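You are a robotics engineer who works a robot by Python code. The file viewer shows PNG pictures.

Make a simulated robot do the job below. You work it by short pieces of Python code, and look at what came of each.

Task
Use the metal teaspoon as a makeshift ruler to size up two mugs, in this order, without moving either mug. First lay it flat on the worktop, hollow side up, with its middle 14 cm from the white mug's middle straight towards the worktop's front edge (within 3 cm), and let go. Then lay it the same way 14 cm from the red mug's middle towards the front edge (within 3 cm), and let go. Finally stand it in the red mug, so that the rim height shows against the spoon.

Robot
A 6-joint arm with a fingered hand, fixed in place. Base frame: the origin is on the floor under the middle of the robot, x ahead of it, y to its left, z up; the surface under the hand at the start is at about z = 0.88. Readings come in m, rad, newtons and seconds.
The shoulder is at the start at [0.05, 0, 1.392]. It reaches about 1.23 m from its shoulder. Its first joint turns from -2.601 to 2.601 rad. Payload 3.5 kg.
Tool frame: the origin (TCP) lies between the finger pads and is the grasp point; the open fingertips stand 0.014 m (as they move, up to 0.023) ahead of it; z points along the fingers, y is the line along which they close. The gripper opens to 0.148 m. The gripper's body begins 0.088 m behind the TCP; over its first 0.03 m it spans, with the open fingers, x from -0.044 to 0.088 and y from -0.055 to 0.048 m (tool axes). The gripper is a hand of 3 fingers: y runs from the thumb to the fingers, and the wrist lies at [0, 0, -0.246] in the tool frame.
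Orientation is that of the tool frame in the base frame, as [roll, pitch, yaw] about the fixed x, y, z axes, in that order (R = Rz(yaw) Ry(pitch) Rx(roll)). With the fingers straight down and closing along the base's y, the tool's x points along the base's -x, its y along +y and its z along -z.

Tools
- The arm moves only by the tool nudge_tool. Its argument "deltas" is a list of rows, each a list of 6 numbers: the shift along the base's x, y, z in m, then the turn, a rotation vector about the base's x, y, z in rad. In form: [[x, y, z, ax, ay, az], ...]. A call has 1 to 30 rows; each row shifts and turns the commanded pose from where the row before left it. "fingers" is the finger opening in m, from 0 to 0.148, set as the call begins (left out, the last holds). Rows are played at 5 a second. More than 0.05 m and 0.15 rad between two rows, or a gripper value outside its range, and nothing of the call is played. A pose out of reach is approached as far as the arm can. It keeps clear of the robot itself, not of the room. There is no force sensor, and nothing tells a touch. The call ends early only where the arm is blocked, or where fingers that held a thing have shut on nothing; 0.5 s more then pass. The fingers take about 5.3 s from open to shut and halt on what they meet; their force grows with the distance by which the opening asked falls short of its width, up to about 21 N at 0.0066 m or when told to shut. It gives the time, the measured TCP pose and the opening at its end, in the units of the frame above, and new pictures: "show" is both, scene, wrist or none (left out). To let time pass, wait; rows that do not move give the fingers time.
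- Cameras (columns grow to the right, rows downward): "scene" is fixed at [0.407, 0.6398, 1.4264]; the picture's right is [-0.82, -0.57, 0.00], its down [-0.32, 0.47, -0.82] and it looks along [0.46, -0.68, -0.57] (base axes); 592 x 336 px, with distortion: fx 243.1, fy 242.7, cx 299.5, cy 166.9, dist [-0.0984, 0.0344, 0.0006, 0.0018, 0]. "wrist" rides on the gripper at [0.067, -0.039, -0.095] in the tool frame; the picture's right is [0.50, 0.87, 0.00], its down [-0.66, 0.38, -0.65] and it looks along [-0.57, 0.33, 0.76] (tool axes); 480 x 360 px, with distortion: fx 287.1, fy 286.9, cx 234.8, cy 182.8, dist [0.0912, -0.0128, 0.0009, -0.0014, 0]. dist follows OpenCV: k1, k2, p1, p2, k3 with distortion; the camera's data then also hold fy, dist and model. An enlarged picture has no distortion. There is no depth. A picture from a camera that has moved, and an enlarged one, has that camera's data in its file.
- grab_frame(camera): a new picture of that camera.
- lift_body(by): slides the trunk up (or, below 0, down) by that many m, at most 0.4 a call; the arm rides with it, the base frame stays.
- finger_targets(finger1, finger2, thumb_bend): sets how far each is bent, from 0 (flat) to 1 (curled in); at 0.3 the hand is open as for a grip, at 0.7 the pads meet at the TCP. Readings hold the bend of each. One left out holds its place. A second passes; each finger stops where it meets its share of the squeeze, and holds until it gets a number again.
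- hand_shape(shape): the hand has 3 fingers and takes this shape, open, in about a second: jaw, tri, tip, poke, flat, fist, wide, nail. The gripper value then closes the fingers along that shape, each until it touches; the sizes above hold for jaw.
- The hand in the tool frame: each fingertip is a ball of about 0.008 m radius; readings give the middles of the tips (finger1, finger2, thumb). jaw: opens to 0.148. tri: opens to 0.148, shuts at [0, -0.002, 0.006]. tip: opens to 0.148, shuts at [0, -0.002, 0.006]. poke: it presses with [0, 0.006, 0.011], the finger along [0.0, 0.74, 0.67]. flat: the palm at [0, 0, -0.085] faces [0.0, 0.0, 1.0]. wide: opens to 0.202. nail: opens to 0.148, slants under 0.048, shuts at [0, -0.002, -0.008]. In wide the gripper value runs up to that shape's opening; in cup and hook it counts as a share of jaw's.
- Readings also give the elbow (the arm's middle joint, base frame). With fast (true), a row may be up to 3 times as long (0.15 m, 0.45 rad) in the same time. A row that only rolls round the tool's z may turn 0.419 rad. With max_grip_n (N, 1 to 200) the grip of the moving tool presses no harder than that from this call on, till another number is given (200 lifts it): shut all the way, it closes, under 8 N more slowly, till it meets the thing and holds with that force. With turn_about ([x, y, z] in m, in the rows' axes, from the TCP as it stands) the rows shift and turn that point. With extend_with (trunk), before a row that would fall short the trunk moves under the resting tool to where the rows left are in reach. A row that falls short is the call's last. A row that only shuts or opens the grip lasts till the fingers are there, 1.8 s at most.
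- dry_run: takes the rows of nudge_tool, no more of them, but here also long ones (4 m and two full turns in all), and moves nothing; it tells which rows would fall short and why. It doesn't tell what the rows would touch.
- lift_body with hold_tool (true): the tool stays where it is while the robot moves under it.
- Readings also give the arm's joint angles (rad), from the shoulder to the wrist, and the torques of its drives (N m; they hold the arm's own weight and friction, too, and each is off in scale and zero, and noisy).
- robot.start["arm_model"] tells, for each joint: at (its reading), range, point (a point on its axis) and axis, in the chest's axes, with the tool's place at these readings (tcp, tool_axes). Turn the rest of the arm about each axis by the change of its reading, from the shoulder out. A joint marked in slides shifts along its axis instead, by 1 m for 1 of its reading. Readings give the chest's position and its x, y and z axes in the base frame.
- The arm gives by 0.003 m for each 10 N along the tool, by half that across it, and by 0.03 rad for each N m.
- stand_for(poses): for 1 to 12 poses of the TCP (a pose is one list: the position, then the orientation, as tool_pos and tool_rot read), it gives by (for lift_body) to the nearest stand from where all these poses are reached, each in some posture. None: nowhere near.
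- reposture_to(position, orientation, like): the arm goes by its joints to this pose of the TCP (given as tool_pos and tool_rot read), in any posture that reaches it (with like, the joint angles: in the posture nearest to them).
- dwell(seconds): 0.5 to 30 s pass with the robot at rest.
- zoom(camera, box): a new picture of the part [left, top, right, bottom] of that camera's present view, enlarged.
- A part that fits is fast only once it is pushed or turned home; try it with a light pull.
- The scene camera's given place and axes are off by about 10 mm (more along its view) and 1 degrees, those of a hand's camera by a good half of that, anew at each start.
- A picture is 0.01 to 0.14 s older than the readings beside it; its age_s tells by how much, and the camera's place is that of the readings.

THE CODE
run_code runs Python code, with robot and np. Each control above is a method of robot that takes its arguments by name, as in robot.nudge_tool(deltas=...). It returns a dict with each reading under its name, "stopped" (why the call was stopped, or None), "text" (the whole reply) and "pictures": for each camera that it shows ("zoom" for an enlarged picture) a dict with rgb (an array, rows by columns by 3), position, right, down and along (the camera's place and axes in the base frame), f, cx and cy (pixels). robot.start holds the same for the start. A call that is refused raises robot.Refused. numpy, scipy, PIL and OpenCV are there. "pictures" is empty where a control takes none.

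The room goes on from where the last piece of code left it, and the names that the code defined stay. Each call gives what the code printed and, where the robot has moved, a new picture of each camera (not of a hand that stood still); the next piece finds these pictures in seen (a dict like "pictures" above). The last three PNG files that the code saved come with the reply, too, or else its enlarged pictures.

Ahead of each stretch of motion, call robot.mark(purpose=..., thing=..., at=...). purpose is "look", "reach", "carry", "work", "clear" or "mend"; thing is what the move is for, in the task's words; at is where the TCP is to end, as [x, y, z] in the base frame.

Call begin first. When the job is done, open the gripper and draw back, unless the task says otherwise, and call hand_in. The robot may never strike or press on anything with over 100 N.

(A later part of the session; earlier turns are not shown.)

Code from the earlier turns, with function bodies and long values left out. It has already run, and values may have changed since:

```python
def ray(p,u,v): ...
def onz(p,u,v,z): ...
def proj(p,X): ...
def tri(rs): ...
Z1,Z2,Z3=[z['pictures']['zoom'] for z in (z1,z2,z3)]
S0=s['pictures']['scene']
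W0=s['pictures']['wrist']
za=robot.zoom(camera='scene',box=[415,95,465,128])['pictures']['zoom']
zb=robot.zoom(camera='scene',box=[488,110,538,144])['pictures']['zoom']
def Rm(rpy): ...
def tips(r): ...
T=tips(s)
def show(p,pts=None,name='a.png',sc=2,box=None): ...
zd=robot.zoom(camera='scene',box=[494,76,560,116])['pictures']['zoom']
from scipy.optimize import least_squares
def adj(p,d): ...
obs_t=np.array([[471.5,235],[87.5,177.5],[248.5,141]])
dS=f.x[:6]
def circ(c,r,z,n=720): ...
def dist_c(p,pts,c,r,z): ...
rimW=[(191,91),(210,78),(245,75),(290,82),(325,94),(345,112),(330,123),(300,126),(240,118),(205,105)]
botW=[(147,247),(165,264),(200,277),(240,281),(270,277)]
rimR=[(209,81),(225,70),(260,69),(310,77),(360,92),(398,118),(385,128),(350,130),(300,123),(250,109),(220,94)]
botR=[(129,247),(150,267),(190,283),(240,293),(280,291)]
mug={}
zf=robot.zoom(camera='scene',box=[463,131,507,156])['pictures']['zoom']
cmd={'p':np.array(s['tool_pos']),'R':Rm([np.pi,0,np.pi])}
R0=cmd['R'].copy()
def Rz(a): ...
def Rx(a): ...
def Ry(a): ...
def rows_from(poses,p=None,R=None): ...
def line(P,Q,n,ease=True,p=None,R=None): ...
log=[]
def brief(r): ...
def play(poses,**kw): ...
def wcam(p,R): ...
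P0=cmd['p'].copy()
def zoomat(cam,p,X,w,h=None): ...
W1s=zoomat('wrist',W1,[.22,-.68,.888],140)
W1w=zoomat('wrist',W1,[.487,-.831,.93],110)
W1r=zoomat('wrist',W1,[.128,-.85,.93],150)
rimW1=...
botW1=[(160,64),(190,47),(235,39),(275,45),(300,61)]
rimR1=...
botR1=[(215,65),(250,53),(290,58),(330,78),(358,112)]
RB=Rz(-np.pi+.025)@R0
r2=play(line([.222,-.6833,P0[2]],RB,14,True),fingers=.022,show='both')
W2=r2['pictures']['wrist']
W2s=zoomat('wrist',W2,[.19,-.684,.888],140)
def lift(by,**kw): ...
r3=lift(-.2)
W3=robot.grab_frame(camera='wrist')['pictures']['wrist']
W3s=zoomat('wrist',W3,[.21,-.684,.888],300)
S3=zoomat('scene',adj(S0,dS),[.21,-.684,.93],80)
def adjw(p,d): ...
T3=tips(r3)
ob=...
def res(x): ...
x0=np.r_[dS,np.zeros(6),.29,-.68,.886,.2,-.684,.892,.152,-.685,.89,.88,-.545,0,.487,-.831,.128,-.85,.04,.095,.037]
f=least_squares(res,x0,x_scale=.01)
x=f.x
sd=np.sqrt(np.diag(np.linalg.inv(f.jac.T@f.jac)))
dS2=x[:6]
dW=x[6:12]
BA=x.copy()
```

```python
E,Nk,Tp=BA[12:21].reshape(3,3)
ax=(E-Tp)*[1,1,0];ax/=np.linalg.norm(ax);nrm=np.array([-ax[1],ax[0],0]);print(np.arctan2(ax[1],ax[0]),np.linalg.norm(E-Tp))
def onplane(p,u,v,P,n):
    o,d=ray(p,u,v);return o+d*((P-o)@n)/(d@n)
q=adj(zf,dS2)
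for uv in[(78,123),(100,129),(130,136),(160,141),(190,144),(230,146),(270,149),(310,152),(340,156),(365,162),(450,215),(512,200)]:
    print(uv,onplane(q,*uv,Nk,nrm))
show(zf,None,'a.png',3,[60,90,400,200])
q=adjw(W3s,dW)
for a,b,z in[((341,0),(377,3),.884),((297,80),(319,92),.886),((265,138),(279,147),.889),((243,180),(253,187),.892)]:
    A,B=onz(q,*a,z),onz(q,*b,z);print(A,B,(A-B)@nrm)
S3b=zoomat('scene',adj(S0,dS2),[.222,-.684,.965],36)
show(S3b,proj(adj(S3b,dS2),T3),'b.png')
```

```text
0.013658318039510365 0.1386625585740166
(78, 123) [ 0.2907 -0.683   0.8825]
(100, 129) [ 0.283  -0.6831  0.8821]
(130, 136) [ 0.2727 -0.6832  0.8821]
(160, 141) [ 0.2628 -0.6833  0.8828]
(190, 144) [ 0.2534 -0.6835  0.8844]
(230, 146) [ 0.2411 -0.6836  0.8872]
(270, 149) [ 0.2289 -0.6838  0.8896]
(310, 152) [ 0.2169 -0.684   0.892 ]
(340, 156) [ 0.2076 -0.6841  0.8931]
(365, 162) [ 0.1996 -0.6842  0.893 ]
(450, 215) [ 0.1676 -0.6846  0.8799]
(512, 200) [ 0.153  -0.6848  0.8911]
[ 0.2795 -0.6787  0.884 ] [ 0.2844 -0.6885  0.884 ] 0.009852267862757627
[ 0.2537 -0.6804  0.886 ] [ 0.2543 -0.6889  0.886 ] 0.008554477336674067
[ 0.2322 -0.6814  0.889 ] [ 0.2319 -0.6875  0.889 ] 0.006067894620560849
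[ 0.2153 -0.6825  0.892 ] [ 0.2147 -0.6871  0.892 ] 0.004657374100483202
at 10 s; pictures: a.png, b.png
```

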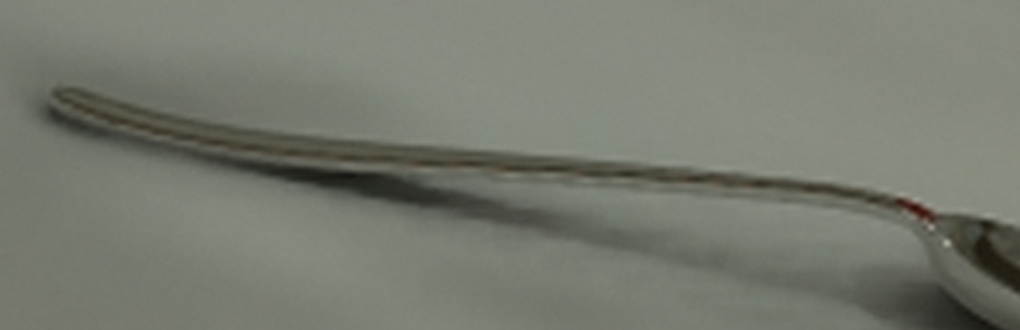

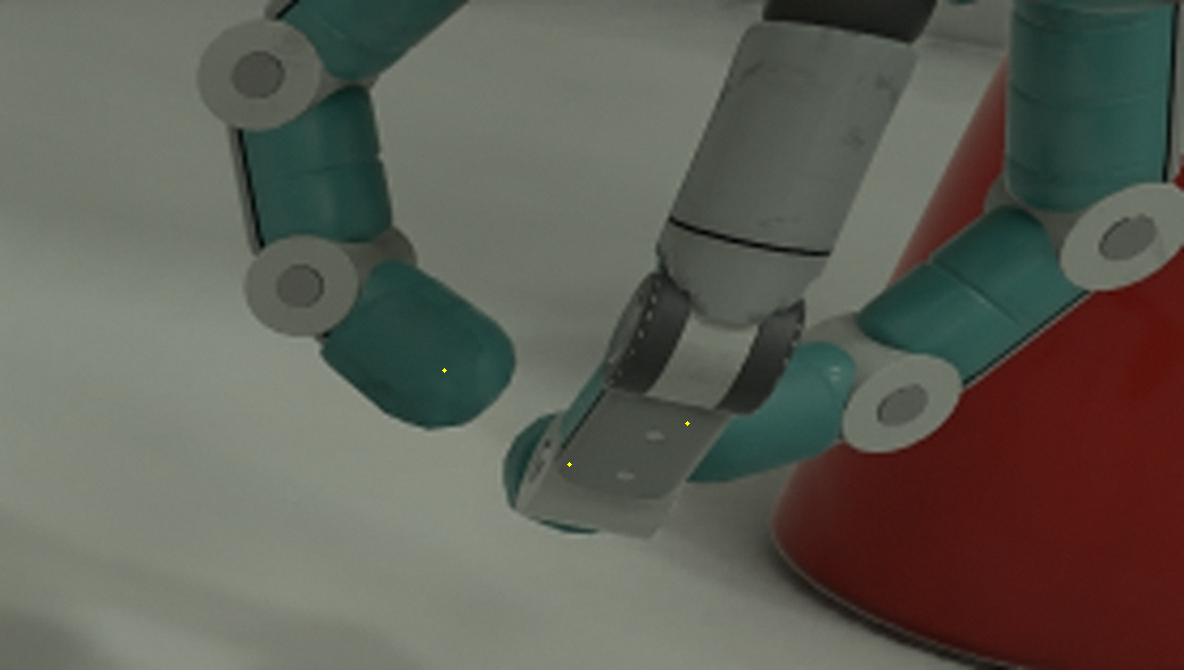

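```python
robot.mark(purpose='reach',thing='metal teaspoon',at=[.245,-.689,.880])
RB=Rz(-np.pi+.014)@R0
r=play(line([.245,-.6893,cmd['p'][2]],RB,3,True),fingers=.03)
r4=lift(.885-r['tool_pos'][2])
def look(X=None,ws=200,ss=44):
    r=log[-1];X=np.array(r['tool_pos']) if X is None else X
    W=robot.grab_frame(camera='wrist')['pictures']['wrist']
    return W,zoomat('wrist',W,X,ws),zoomat('scene',adj(S0,dS2),X,ss)
W4,W4s,S4=look()
```

```text
stopped None; t 10.5; tool_pos [0.2444, -0.6885, 0.9472]; tool_rot [-3.14, 0.002, 0.015]; finger_gap 0.0288; bend [0.67, 0.67, 0.55]; fingertips [[0.0204, 0.0107, -0.0084], [-0.0186, 0.0116, -0.0077], [-0.0002, -0.0235, -0.0078]]; joint angles [1.295, 0.0, 0.136, 0.14, 0.0, -1.571, 0.26]; joint torques [0.01, -0.02, -0.12, -0.25, 0.11, 0.03, -0.01]; chest position [-0.0003, -0.0006, 1.1922]; 
cmd [ 0.245  -0.6893  0.9457]
stopped None; t 11.8; tool_pos [0.2442, -0.6875, 0.8839]; tool_rot [-3.14, 0.002, 0.017]; finger_gap 0.0288; bend [0.67, 0.67, 0.55]; fingertips [[0.0204, 0.0107, -0.0084], [-0.0186, 0.0116, -0.0077], [-0.0002, -0.0235, -0.0078]]; joint angles [1.295, 0.0, 0.136, 0.14, 0.0, -1.571, 0.258]; joint torques [0.03, -0.01, 0.05, 0.14, 0.05, -0.02, 0.0]; chest position [0.0001, -0.0007, 1.1298]; 
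cmd [ 0.245  -0.6893  0.8835]
at 12 s; pictures: scene, wrist, 044_zoom.png, 045_zoom.png
```

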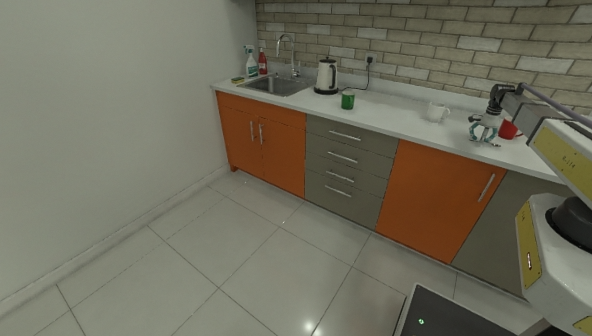

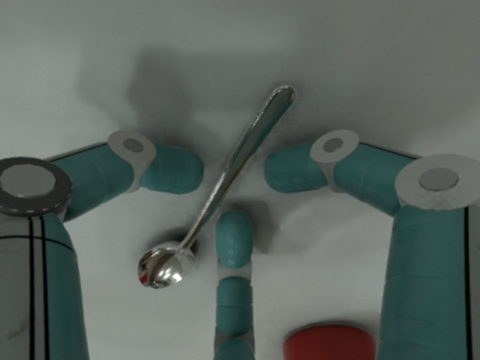

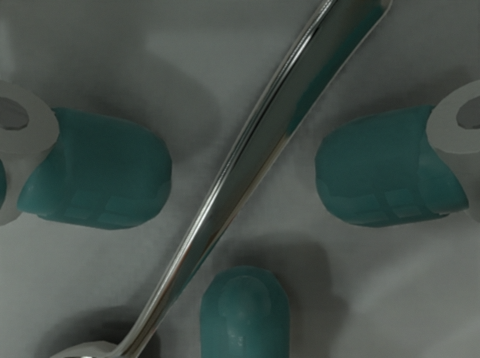

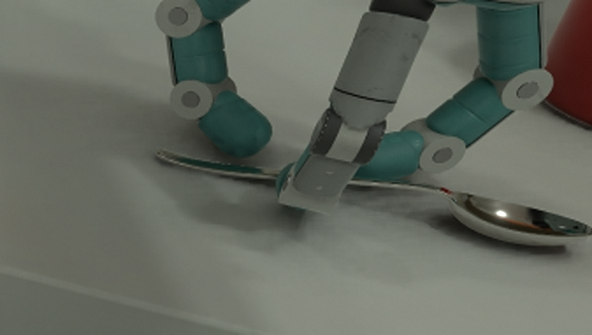

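```python
W4e=zoomat('wrist',W4,E,80);W4b=zoomat('wrist',W4,[.175,-.684,.888],90)
show(W4e,proj(adjw(W4e,dW),[E]),'a.png');show(W4b,proj(adjw(W4b,dW),[Nk,Tp]),'b.png')
show(S4,proj(adj(S4,dS2),np.r_[tips(r4),[E,Nk,Tp],tips(r4)*[1,1,0]+[0,0,.879]]),'c.png')
```

```text
at 12 s; pictures: a.png, b.png, c.png
```

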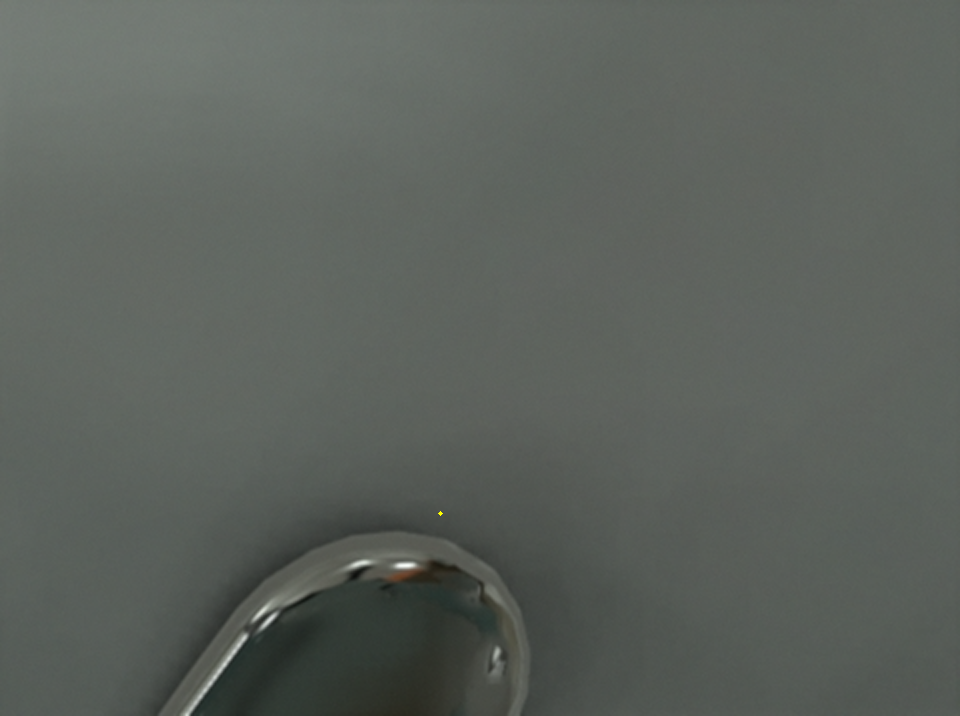

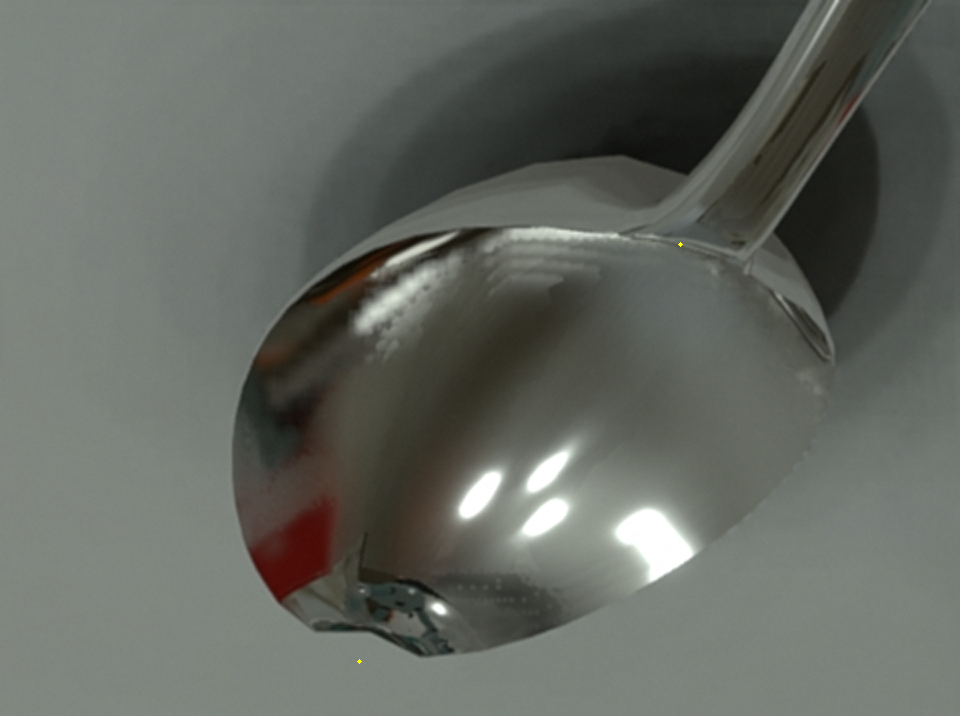

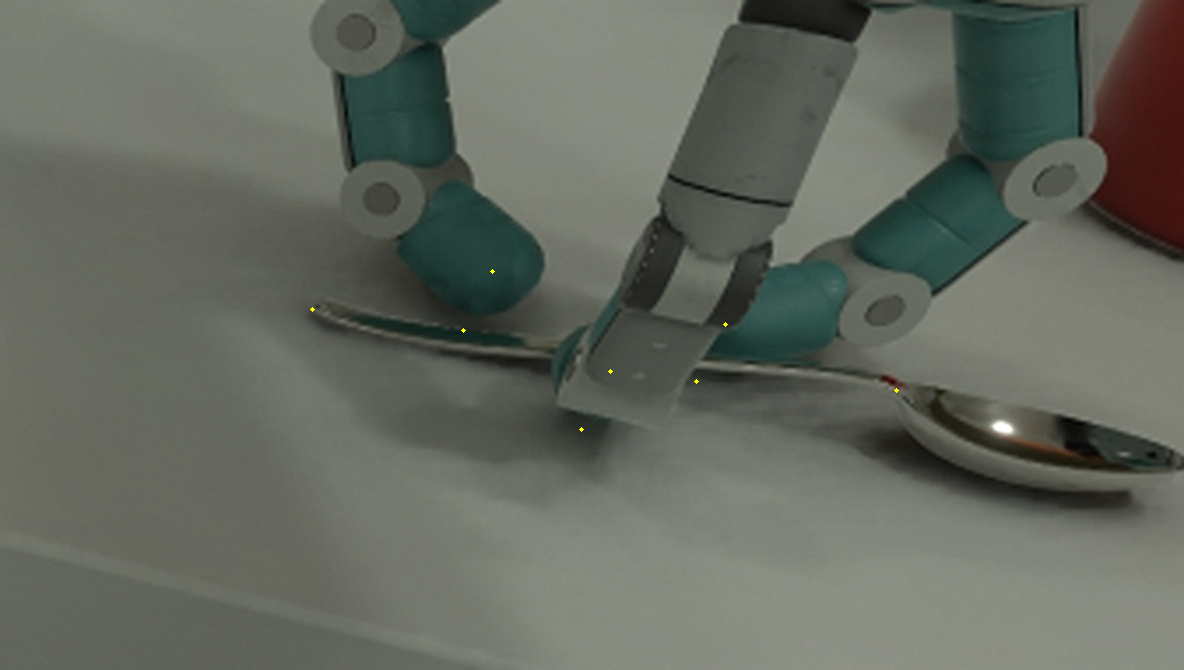

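```python
r5=lift(-.0048)
W5,W5s,S5=look(np.array(r4['tool_pos']))
```

```text
stopped None; t 12.6; tool_pos [0.2443, -0.6881, 0.8789]; tool_rot [-3.14, 0.002, 0.017]; finger_gap 0.0297; bend [0.67, 0.67, 0.55]; fingertips [[0.0201, 0.0111, -0.0088], [-0.0193, 0.0111, -0.0094], [-0.0002, -0.0235, -0.0078]]; joint angles [1.295, 0.0, 0.136, 0.14, 0.0, -1.571, 0.258]; joint torques [0.07, -0.01, -0.16, -0.13, -0.01, -0.06, 0.0]; chest position [0.0001, -0.0006, 1.1254]; 
cmd [ 0.245  -0.6893  0.8787]
at 13 s; pictures: scene, wrist, 051_zoom.png, 052_zoom.png
```

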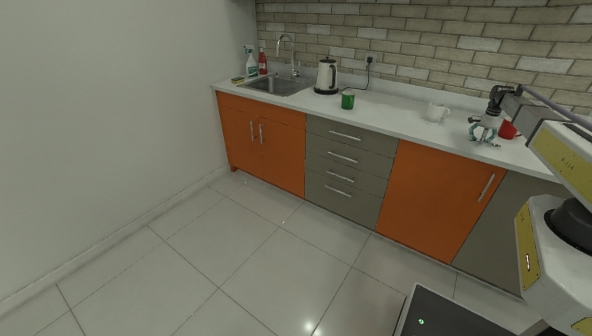

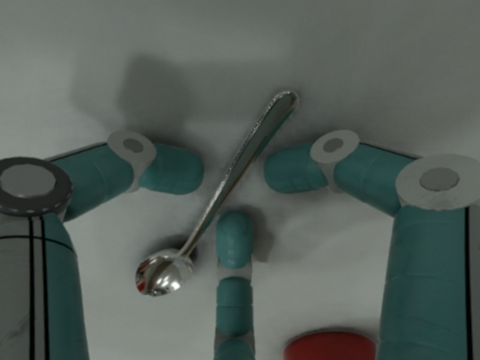

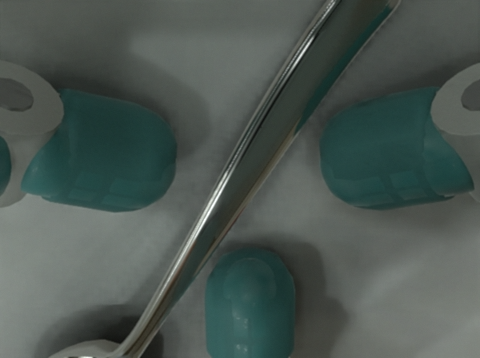

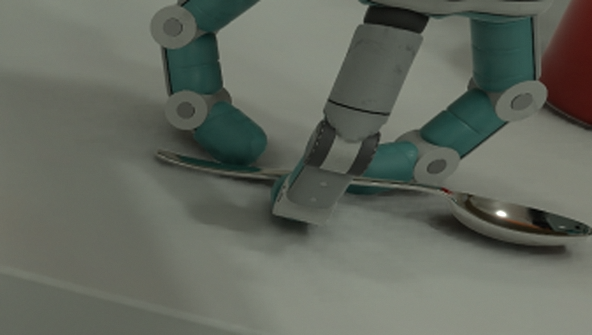

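```python
def grip(w,n=1,**kw):
    r=robot.nudge_tool(deltas=[[0]*6]*n,fingers=w,**kw);log.append(r);brief(r);return r
r6=grip(0,max_grip_n=5);print(r6['text'])
W6,W6s,S6=look(np.array(r4['tool_pos']))
```

```text
stopped None; t 14.7; tool_pos [0.2446, -0.6881, 0.8787]; tool_rot [-3.14, 0.002, 0.017]; finger_gap 0.009; bend [0.75, 0.74, 0.6]; fingertips [[0.0059, 0.0048, -0.0086], [-0.0076, 0.0053, -0.0091], [0.0005, -0.0148, -0.0091]]; joint angles [1.295, 0.0, 0.136, 0.14, 0.0, -1.571, 0.26]; joint torques [-0.27, -0.02, -0.29, -0.24, -0.13, -0.09, 0.04]; chest position [0.0002, -0.0007, 1.1252]; 
t: 14.7
tool_pos: [0.2446, -0.6881, 0.8787]
tool_rot: [-3.14, 0.002, 0.017]
finger_gap: 0.009
shape: nail
bend: [0.75, 0.74, 0.6]
fingertips: [[0.0059, 0.0048, -0.0086], [-0.0076, 0.0053, -0.0091], [0.0005, -0.0148, -0.0091]]
joint angles: [1.295, 0.0, 0.136, 0.14, 0.0, -1.571, 0.26]
joint torques: [-0.27, -0.02, -0.29, -0.24, -0.13, -0.09, 0.04]
elbow: [0.2194, -0.5928, 1.1242]
joints allow a turn about the tool's z of: [2.618, -3.142]
trunk travel left (down, up): [-0.64, 0.33]
chest position: [0.0002, -0.0007, 1.1252]
chest axes: [[1.0, 0.0, 0.0], [0.0, 1.0, 0.0], [0.0, 0.0, 1.0]]
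at 15 s; pictures: scene, wrist, 056_zoom.png, 057_zoom.png
```

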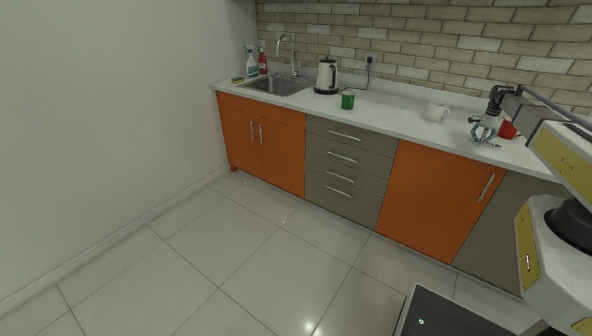

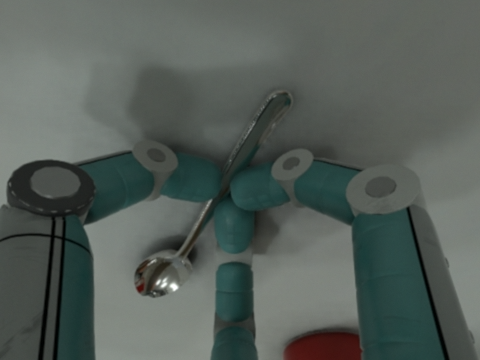

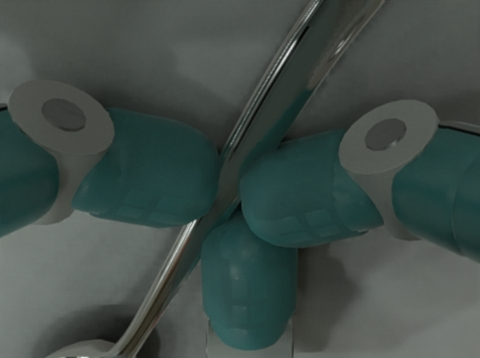

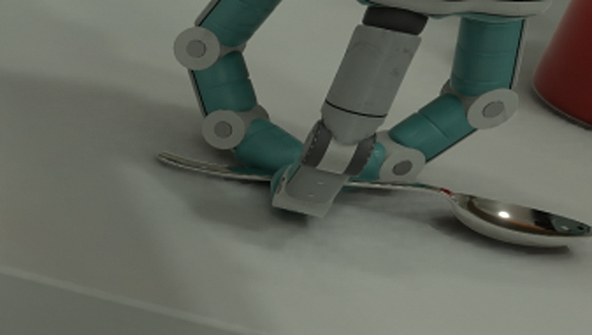

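```python
robot.mark(purpose='carry',thing='metal teaspoon',at=[.512,-.698,.880])
r7=lift(.03)
W7,W7s,S7=look(ss=56)
```

```text
stopped None; t 15.7; tool_pos [0.2457, -0.6899, 0.9101]; tool_rot [-3.14, 0.002, 0.017]; finger_gap 0.0084; bend [0.75, 0.74, 0.6]; fingertips [[0.0049, 0.0039, -0.0098], [-0.0076, 0.0053, -0.0091], [-0.0001, -0.0138, -0.0087]]; joint angles [1.295, 0.0, 0.136, 0.14, 0.0, -1.571, 0.258]; joint torques [0.11, -0.02, -0.31, 0.3, 0.02, -0.02, 0.0]; chest position [-0.0009, -0.0017, 1.1553]; 
cmd [ 0.245  -0.6893  0.9087]
at 16 s; pictures: scene, wrist, 061_zoom.png, 062_zoom.png
```

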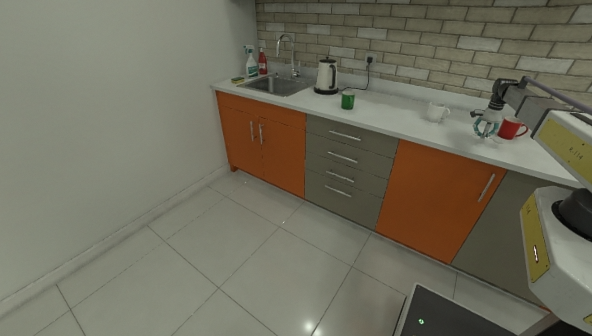

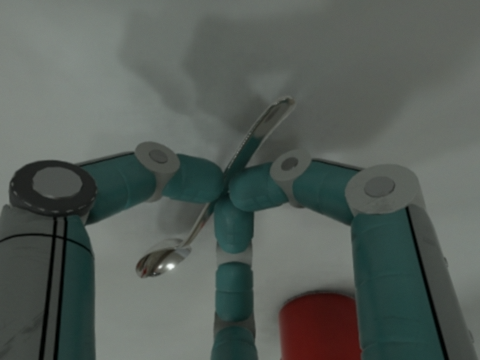

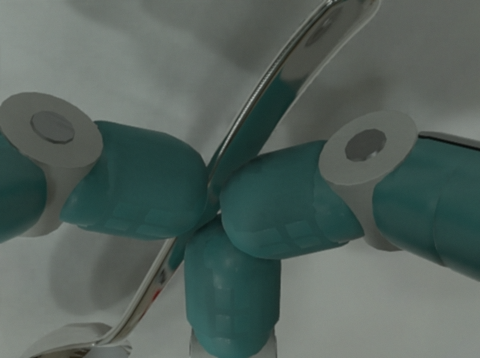

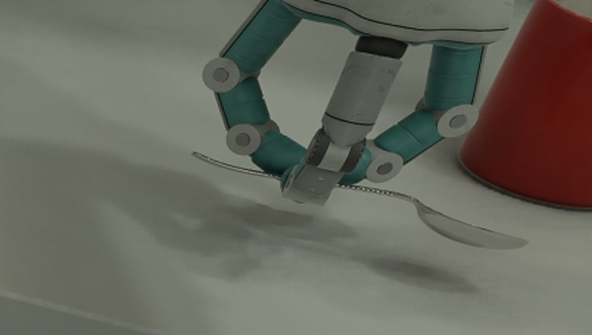

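```python
def tr(W,a,S,b): return tri([ray(adjw(W,dW),*a),ray(adj(S,dS2),*b)])
def intool(r,X): return Rm(r['tool_rot']).T@(X-np.array(r['tool_pos']))
for n,a,b in(('end',(290,97),(191,153)),('neck',(184,246),(416,204)),('tip',(141,277),(528,242))):
    X,e=tr(W7,a,S7,b);print(n,X,np.round(e,4),intool(r7,X))
MW=BA[24:26];MR=BA[26:28]
tgt=np.r_[MW+[0,.14]+[.0232,-.005],cmd['p'][2]];print(tgt)
ps=line(tgt,RB,12);print(robot.dry_run(deltas=rows_from(ps))['text'])
```

```text
end [ 0.291  -0.683   0.9156] [0.0001 0.0001] [ 0.0454 -0.0062 -0.0056]
neck [ 0.1977 -0.6869  0.9131] [0.0006 0.0006] [-0.048  -0.0038 -0.0029]
tip [ 0.1529 -0.6789  0.9096] [0.001 0.001] [-0.0925 -0.0125  0.0007]
[ 0.5122 -0.6985  0.9087]
every row is in reach
fingertips at the last pose, as now bent (base frame): [[0.518, -0.702, 0.919], [0.505, -0.703, 0.919], [0.512, -0.684, 0.918]]
at 16 s; pictures: scene, wrist
```

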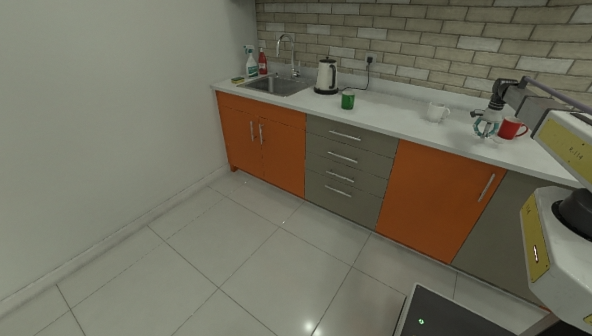

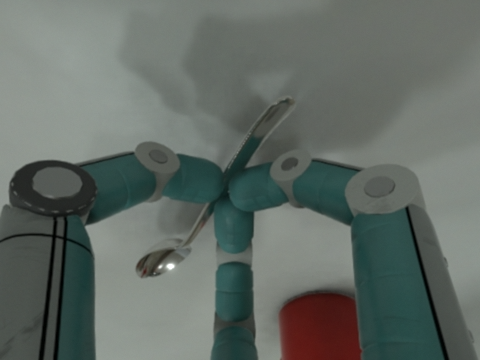

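```python
tgt=np.r_[MW+[0,.14]+[.0265,-.006],cmd['p'][2]]
robot.mark(purpose='carry',thing='metal teaspoon',at=[float(tgt[0]),float(tgt[1]),.881])
r8=play(line(tgt,RB,12))
W8,W8s,S8=look(ss=56)
```

```text
stopped None; t 18.7; tool_pos [0.5162, -0.6974, 0.9093]; tool_rot [-3.14, 0.002, 0.015]; finger_gap 0.0084; bend [0.75, 0.74, 0.6]; fingertips [[0.0049, 0.0039, -0.0098], [-0.0076, 0.0053, -0.0091], [-0.0001, -0.0138, -0.0087]]; joint angles [0.983, 0.0, 0.197, 0.202, 0.0, -1.571, 0.572]; joint torques [0.44, -0.02, -0.27, -0.19, 0.12, 0.06, -0.04]; chest position [-0.0009, -0.0017, 1.1552]; 
cmd [ 0.5155 -0.6995  0.9087]
at 19 s; pictures: scene, wrist, 068_zoom.png, 069_zoom.png
```

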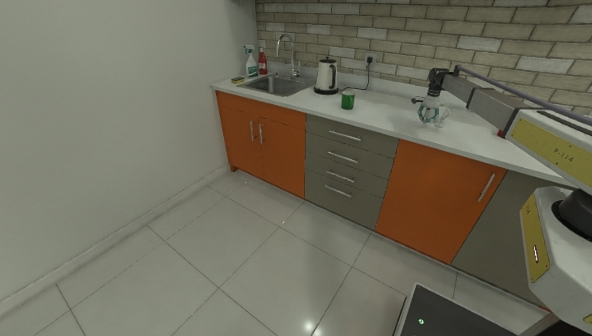

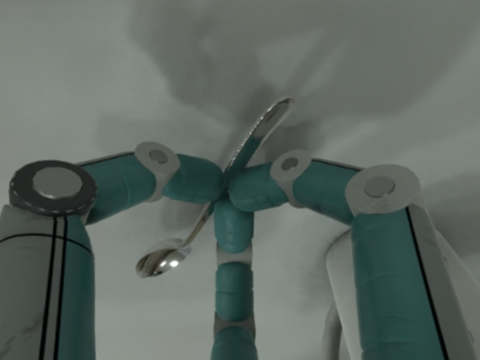

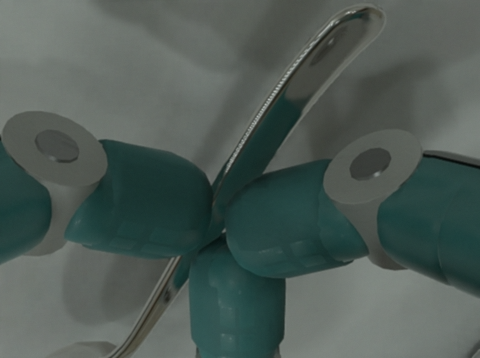

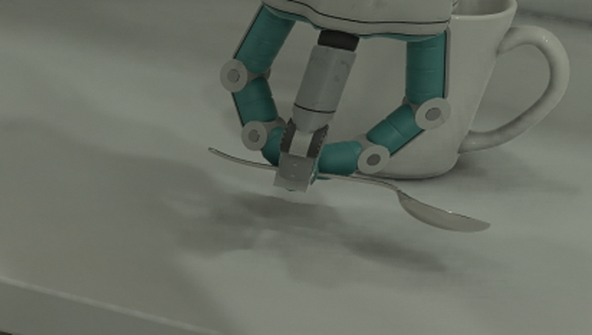

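```python
r9=lift(-.0285)
W9=robot.grab_frame(camera='wrist')['pictures']['wrist'];show(W9,None,'a.png',1)
robot.mark(purpose='clear',thing='metal teaspoon',at=[float(tgt[0]),float(tgt[1]),.94])
r10=grip(.04)
W10,W10s,S10=look(ss=50);show(S10,None,'b.png',1)
```

```text
stopped None; t 19.5; tool_pos [0.5154, -0.6993, 0.8805]; tool_rot [-3.14, 0.002, 0.017]; finger_gap 0.0093; bend [0.75, 0.75, 0.6]; fingertips [[0.0054, 0.0047, -0.01], [-0.0076, 0.0053, -0.0091], [-0.0001, -0.0138, -0.0087]]; joint angles [0.983, 0.0, 0.197, 0.202, 0.0, -1.571, 0.571]; joint torques [0.21, -0.01, -0.44, -0.55, 0.04, -0.28, 0.0]; chest position [-0.0009, -0.0, 1.1274]; 
cmd [ 0.5155 -0.6995  0.8802]
stopped None; t 20.6; tool_pos [0.5154, -0.6994, 0.8805]; tool_rot [-3.14, 0.002, 0.017]; finger_gap 0.0387; bend [0.63, 0.64, 0.52]; fingertips [[0.0238, 0.0133, -0.0083], [-0.0238, 0.0136, -0.0076], [-0.0002, -0.0281, -0.0088]]; joint angles [0.983, 0.0, 0.197, 0.202, 0.0, -1.571, 0.571]; joint torques [-0.11, -0.02, -0.21, 0.02, 0.03, 0.02, 0.0]; chest position [-0.0006, -0.0005, 1.1279];
at 21 s; pictures: scene, wrist, a.png, b.png
```

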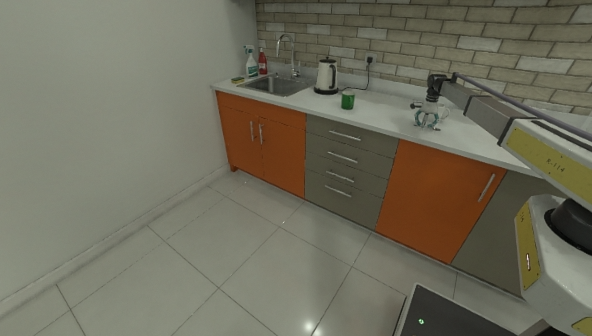

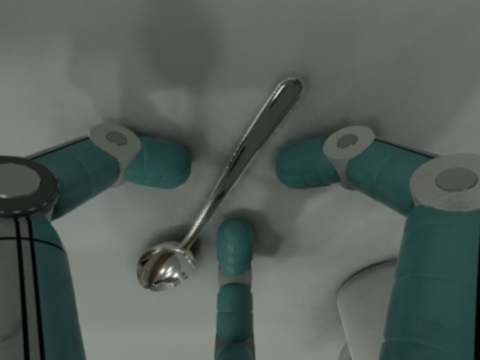

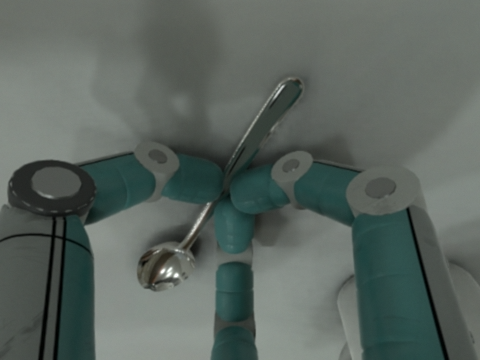

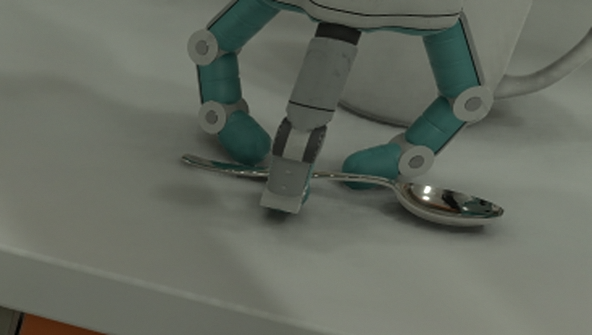

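```python
for n,a,b in(('end',(295,79),(181,158)),('neck',(185,248),(397,184)),('tip',(151,290),(504,212))):
    X,e=tr(W10,a,S10,b);print(n,X,np.round(e,4),intool(r10,X))
robot.mark(purpose='clear',thing='metal teaspoon',at=[float(tgt[0]),float(tgt[1]),.96])
r11=lift(.08)
r=robot.dwell(seconds=1.0);log.append(r)
W11,W11s,S11=look(np.array([.495,-.694,.888]),260,50)
```

```text
end [ 0.5653 -0.6908  0.8824] [0.0002 0.0002] [ 0.05   -0.0077 -0.002 ]
neck [ 0.4732 -0.6945  0.8909] [0.0017 0.0017] [-0.0422 -0.0056 -0.0103]
tip [ 0.427  -0.6943  0.8896] [0.0013 0.0013] [-0.0883 -0.0066 -0.0089]
stopped None; t 22.1; tool_pos [0.5162, -0.698, 0.9606]; tool_rot [-3.14, 0.002, 0.017]; finger_gap 0.0387; bend [0.63, 0.64, 0.52]; fingertips [[0.0238, 0.0133, -0.0083], [-0.0238, 0.0136, -0.0076], [-0.0002, -0.0281, -0.0088]]; joint angles [0.983, 0.0, 0.197, 0.202, 0.0, -1.571, 0.571]; joint torques [-0.03, -0.01, 0.0, 0.07, 0.02, -0.01, 0.0]; chest position [0.0009, -0.0006, 1.2069]; 
cmd [ 0.5155 -0.6995  0.9602]
at 23 s; pictures: scene, wrist, 081_zoom.png, 082_zoom.png
```

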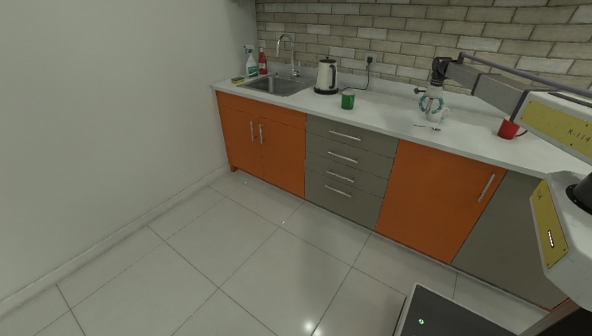

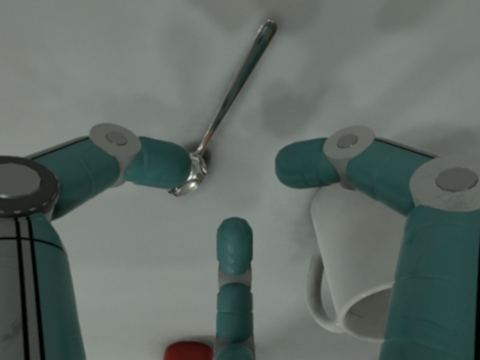

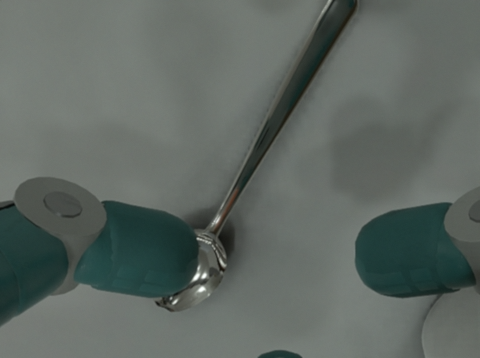

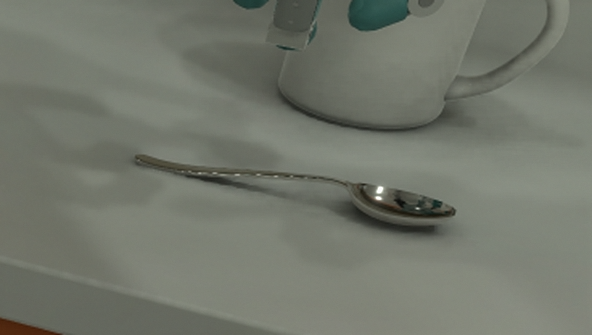

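```python
L=[]
for n,a,b in(('end',(271,20),(135,159)),('neck',(200,152),(351,186)),('tip',(172,195),(456,212))):
    X,e=tr(W11,a,S11,b);print(n,X,np.round(e,4));L.append(X)
print('middle - mug',(L[0]+L[2])[:2]/2-MW)
q=adjw(W11,dW);q10=adjw(W10,dW)
print(onz(q,271,20,.8825),onz(q,200,152,.8925),onz(q10,295,79,.8825),onz(q10,185,248,.8925))
show(W11,proj(q,np.r_[circ(MW,.0395,.974,40),circ(MW,.037,.881,40)]),'a.png')
show(S11,proj(adj(S11,dS2),np.r_[circ(MW,.0395,.974,40),circ(MW,.037,.881,40)]),'b.png')
```

```text
end [ 0.5655 -0.6921  0.8817] [0.0008 0.0008]
neck [ 0.4734 -0.6953  0.8899] [0.0025 0.0025]
tip [ 0.4272 -0.6937  0.8906] [0.001 0.001]
middle - mug [0.0074 0.1406]
[ 0.5664 -0.6917  0.8825] [ 0.4779 -0.6937  0.8925] [ 0.5655 -0.6907  0.8825] [ 0.4778 -0.6926  0.8925]
at 23 s; pictures: a.png, b.png
```

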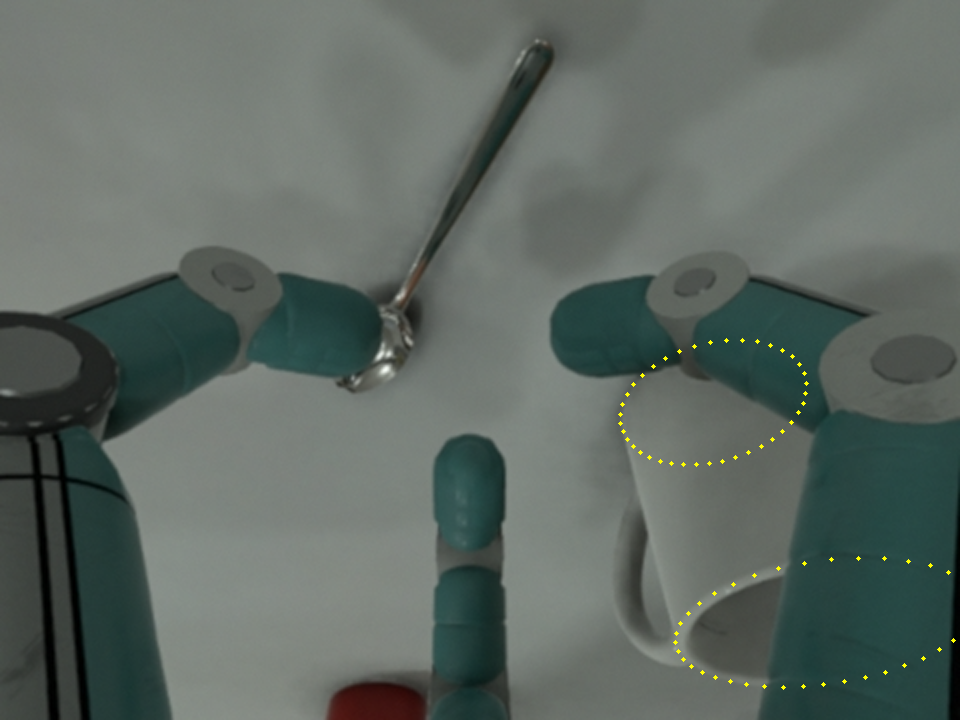

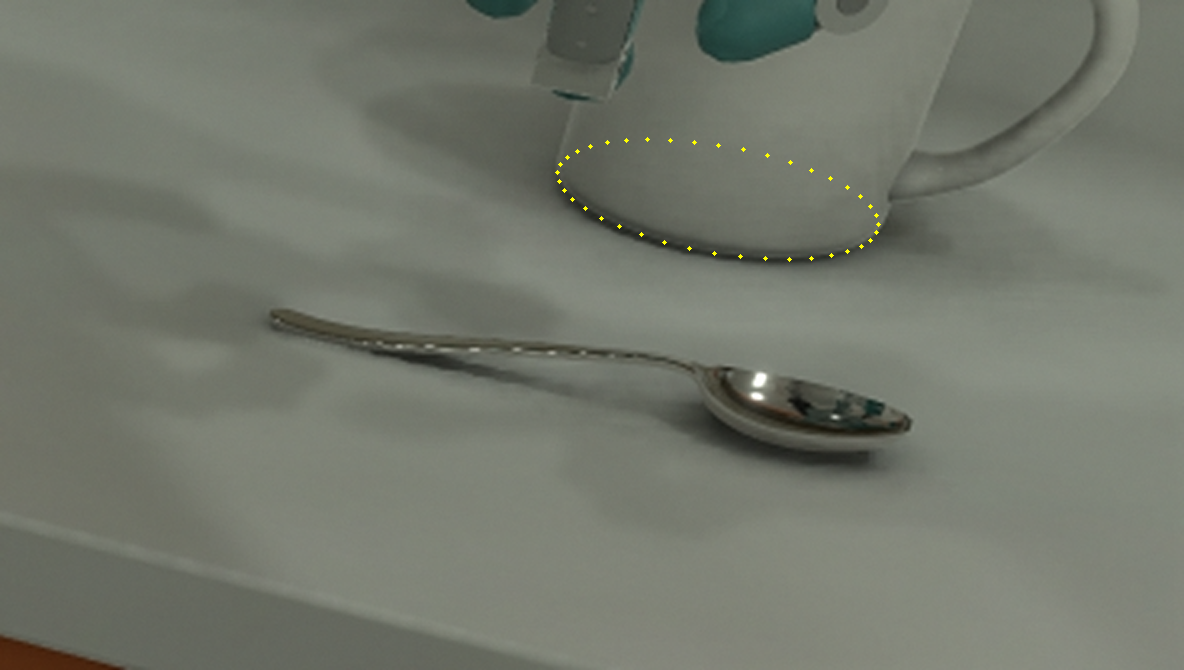

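```python
robot.mark(purpose='reach',thing='metal teaspoon',at=[float(tgt[0]),float(tgt[1]),.879])
r12=lift(-.0812)
r13=grip(0,max_grip_n=5)
W13,W13s,S13=look(ss=50)
```

```text
stopped None; t 24.6; tool_pos [0.5161, -0.6981, 0.8802]; tool_rot [-3.14, 0.002, 0.017]; finger_gap 0.0395; bend [0.64, 0.64, 0.52]; fingertips [[0.0241, 0.0139, -0.0088], [-0.0246, 0.0149, -0.0087], [-0.0002, -0.0281, -0.0088]]; joint angles [0.983, 0.0, 0.197, 0.202, 0.0, -1.571, 0.571]; joint torques [0.38, -0.01, -0.31, -0.25, -0.02, 0.0, -0.02]; chest position [0.0007, 0.0002, 1.1249]; 
cmd [ 0.5155 -0.6995  0.879 ]
stopped None; t 27.1; tool_pos [0.516, -0.6983, 0.8801]; tool_rot [-3.14, 0.002, 0.017]; finger_gap 0.0083; bend [0.75, 0.74, 0.6]; fingertips [[0.0064, 0.0053, -0.0097], [-0.008, 0.0046, -0.0093], [0.0, -0.0136, -0.0085]]; joint angles [0.983, 0.0, 0.197, 0.202, 0.0, -1.571, 0.571]; joint torques [0.0, -0.01, 0.11, 0.16, 0.0, -0.03, 0.0]; chest position [0.0008, 0.0001, 1.1249];
at 27 s; pictures: scene, wrist, 087_zoom.png, 088_zoom.png
```

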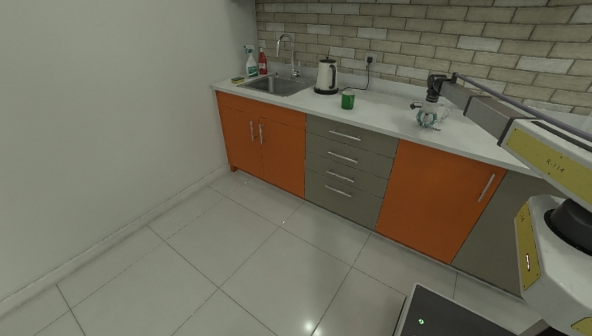

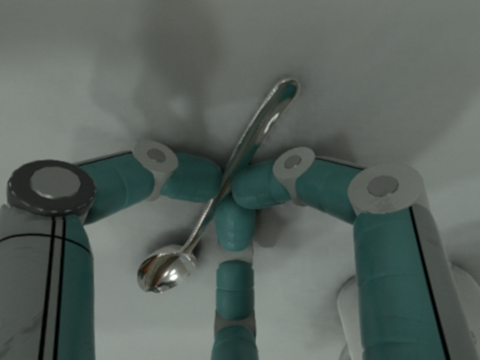

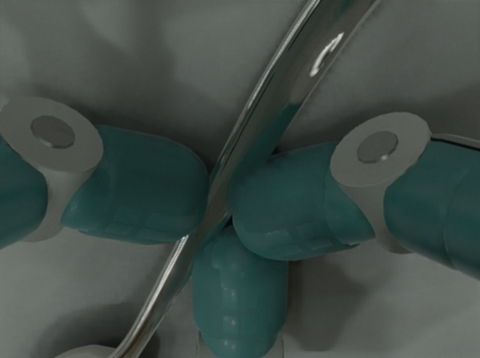

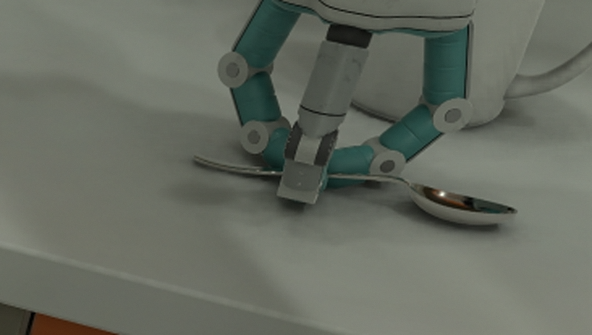

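```python
tgt2=np.r_[MR+[0,.14]+[.022,-.006],.881];print(tgt2)
robot.mark(purpose='carry',thing='metal teaspoon',at=tgt2.tolist())
r14=lift(.03)
W14,W14s,S14=look(ss=56)
```

```text
[ 0.151  -0.7121  0.881 ]
stopped None; t 27.9; tool_pos [0.5148, -0.699, 0.9099]; tool_rot [-3.14, 0.002, 0.017]; finger_gap 0.0076; bend [0.75, 0.74, 0.6]; fingertips [[0.0056, 0.0041, -0.0087], [-0.0078, 0.0038, -0.0091], [0.0, -0.0136, -0.0085]]; joint angles [0.983, 0.0, 0.197, 0.202, 0.0, -1.571, 0.571]; joint torques [0.13, -0.01, -0.17, -0.14, 0.04, 0.01, 0.0]; chest position [-0.0003, 0.0003, 1.1556]; 
cmd [ 0.5155 -0.6995  0.909 ]
at 28 s; pictures: scene, wrist, 092_zoom.png, 093_zoom.png
```

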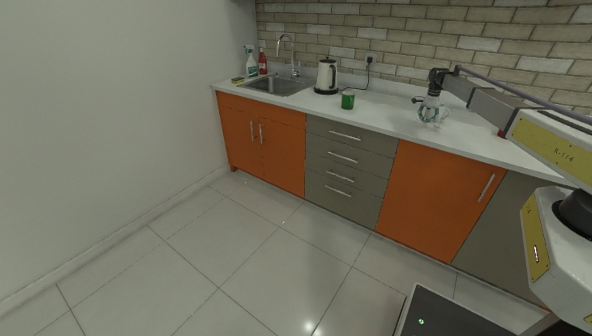

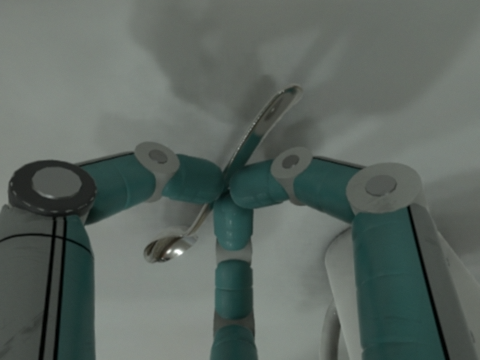

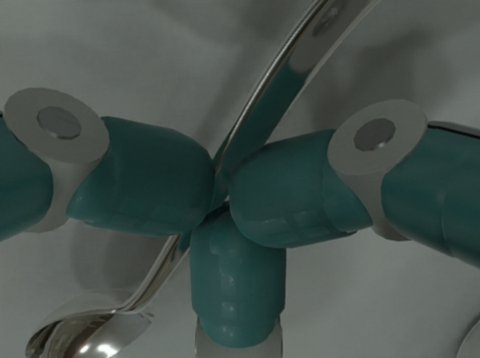

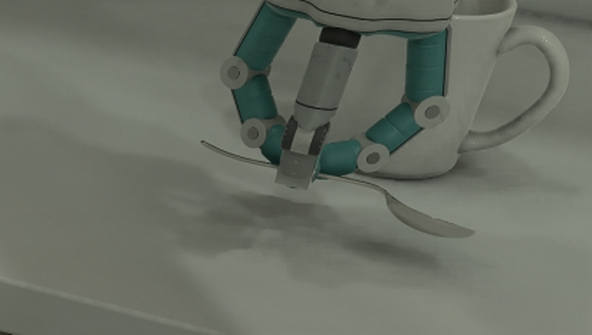

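```python
for n,a,b in(('end',(298,85),(201,142)),('neck',(187,236),(386,192)),('tip',(148,262),(474,233))):
    X,e=tr(W14,a,S14,b);print(n,X,np.round(e,4),intool(r14,X))
print('bowl bottom',onplane(adj(S14,dS2),440,236,np.array([0,-.686,0]),np.array([0,1,0])))
ps=line([tgt2[0],tgt2[1],cmd['p'][2]],RB,16);print(robot.dry_run(deltas=rows_from(ps))['text'])
```

```text
end [ 0.5658 -0.6915  0.9185] [0.0013 0.0013] [ 0.0511 -0.0067 -0.0087]
neck [ 0.4731 -0.6956  0.9114] [0.0013 0.0013] [-0.0416 -0.0042 -0.0014]
tip [ 0.4282 -0.6892  0.9026] [0.0015 0.0015] [-0.0864 -0.0113  0.0075]
bowl bottom [ 0.4415 -0.686   0.8998]
every row is in reach
fingertips at the last pose, as now bent (base frame): [[0.157, -0.715, 0.919], [0.143, -0.716, 0.919], [0.151, -0.698, 0.919]]
at 28 s; pictures: scene, wrist
```

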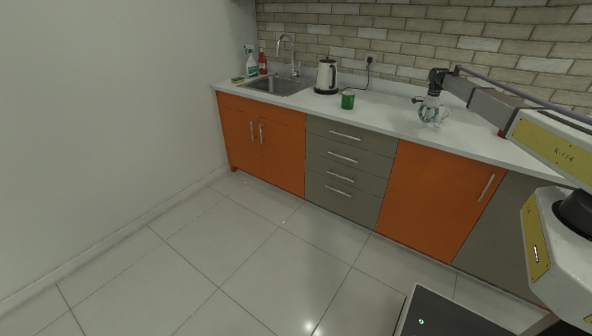

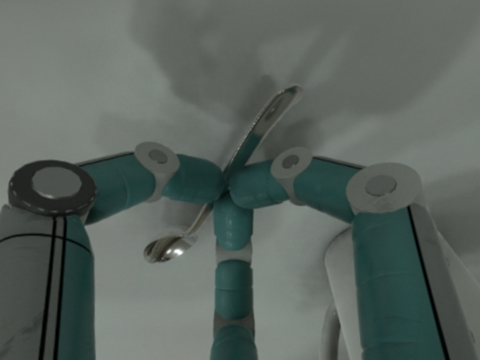

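```python
tgt2=np.r_[MR+[0,.14]+[.019,-.006],.881]
robot.mark(purpose='carry',thing='metal teaspoon',at=tgt2.tolist())
r15=play(line([tgt2[0],tgt2[1],cmd['p'][2]],RB,16))
W15,W15s,S15=look(ss=64)
```

```text
stopped None; t 31.5; tool_pos [0.1462, -0.713, 0.9097]; tool_rot [-3.14, 0.0, 0.017]; finger_gap 0.0076; bend [0.75, 0.74, 0.6]; fingertips [[0.0056, 0.0041, -0.0087], [-0.0071, 0.004, -0.0081], [0.0, -0.0136, -0.0085]]; joint angles [1.435, 0.0, 0.138, 0.141, 0.002, -1.571, 0.117]; joint torques [-0.5, -0.02, -0.3, 0.24, -0.08, -0.05, 0.02]; chest position [0.0001, -0.0006, 1.1557]; 
cmd [ 0.148  -0.7121  0.909 ]
at 32 s; pictures: scene, wrist, 099_zoom.png, 100_zoom.png
```

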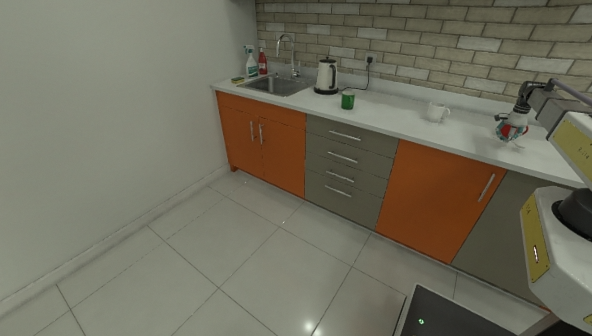

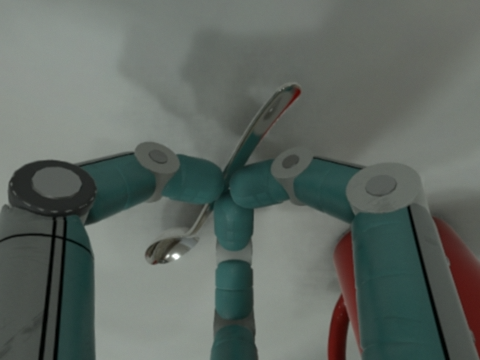

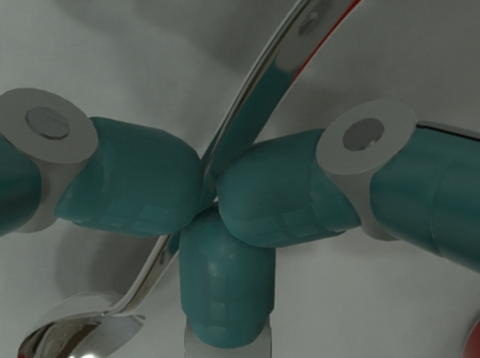

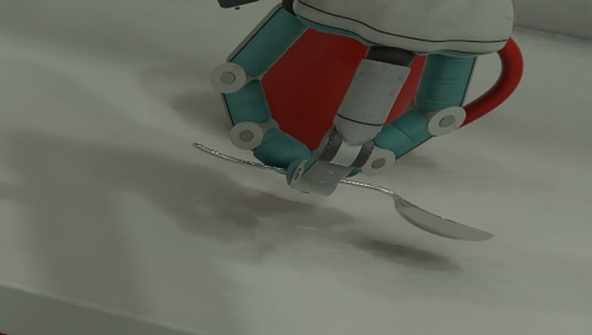

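```python
r16=lift(-.028)
robot.mark(purpose='clear',thing='metal teaspoon',at=[float(tgt2[0]),float(tgt2[1]),.96])
r17=grip(.036)
W17,W17s,S17=look(ss=60)
```

```text
stopped None; t 32.5; tool_pos [0.1479, -0.7122, 0.8813]; tool_rot [-3.14, 0.002, 0.017]; finger_gap 0.009; bend [0.75, 0.75, 0.6]; fingertips [[0.0056, 0.0041, -0.0087], [-0.0065, 0.0056, -0.0106], [-0.0005, -0.0136, -0.0102]]; joint angles [1.433, 0.0, 0.138, 0.141, 0.0, -1.573, 0.12]; joint torques [0.63, -0.02, -0.33, 0.3, -0.1, -0.04, -0.02]; chest position [-0.0013, 0.0007, 1.1281]; 
cmd [ 0.148  -0.7121  0.881 ]
stopped None; t 33.6; tool_pos [0.1476, -0.7124, 0.8811]; tool_rot [-3.14, 0.002, 0.017]; finger_gap 0.0346; bend [0.65, 0.65, 0.53]; fingertips [[0.0222, 0.0122, -0.0086], [-0.0229, 0.0123, -0.0089], [-0.0007, -0.0261, -0.008]]; joint angles [1.435, 0.0, 0.138, 0.141, 0.0, -1.571, 0.12]; joint torques [-0.09, -0.01, -0.16, 0.31, 0.03, -0.02, 0.0]; chest position [-0.0012, 0.0004, 1.1281];
at 34 s; pictures: scene, wrist, 105_zoom.png, 106_zoom.png
```

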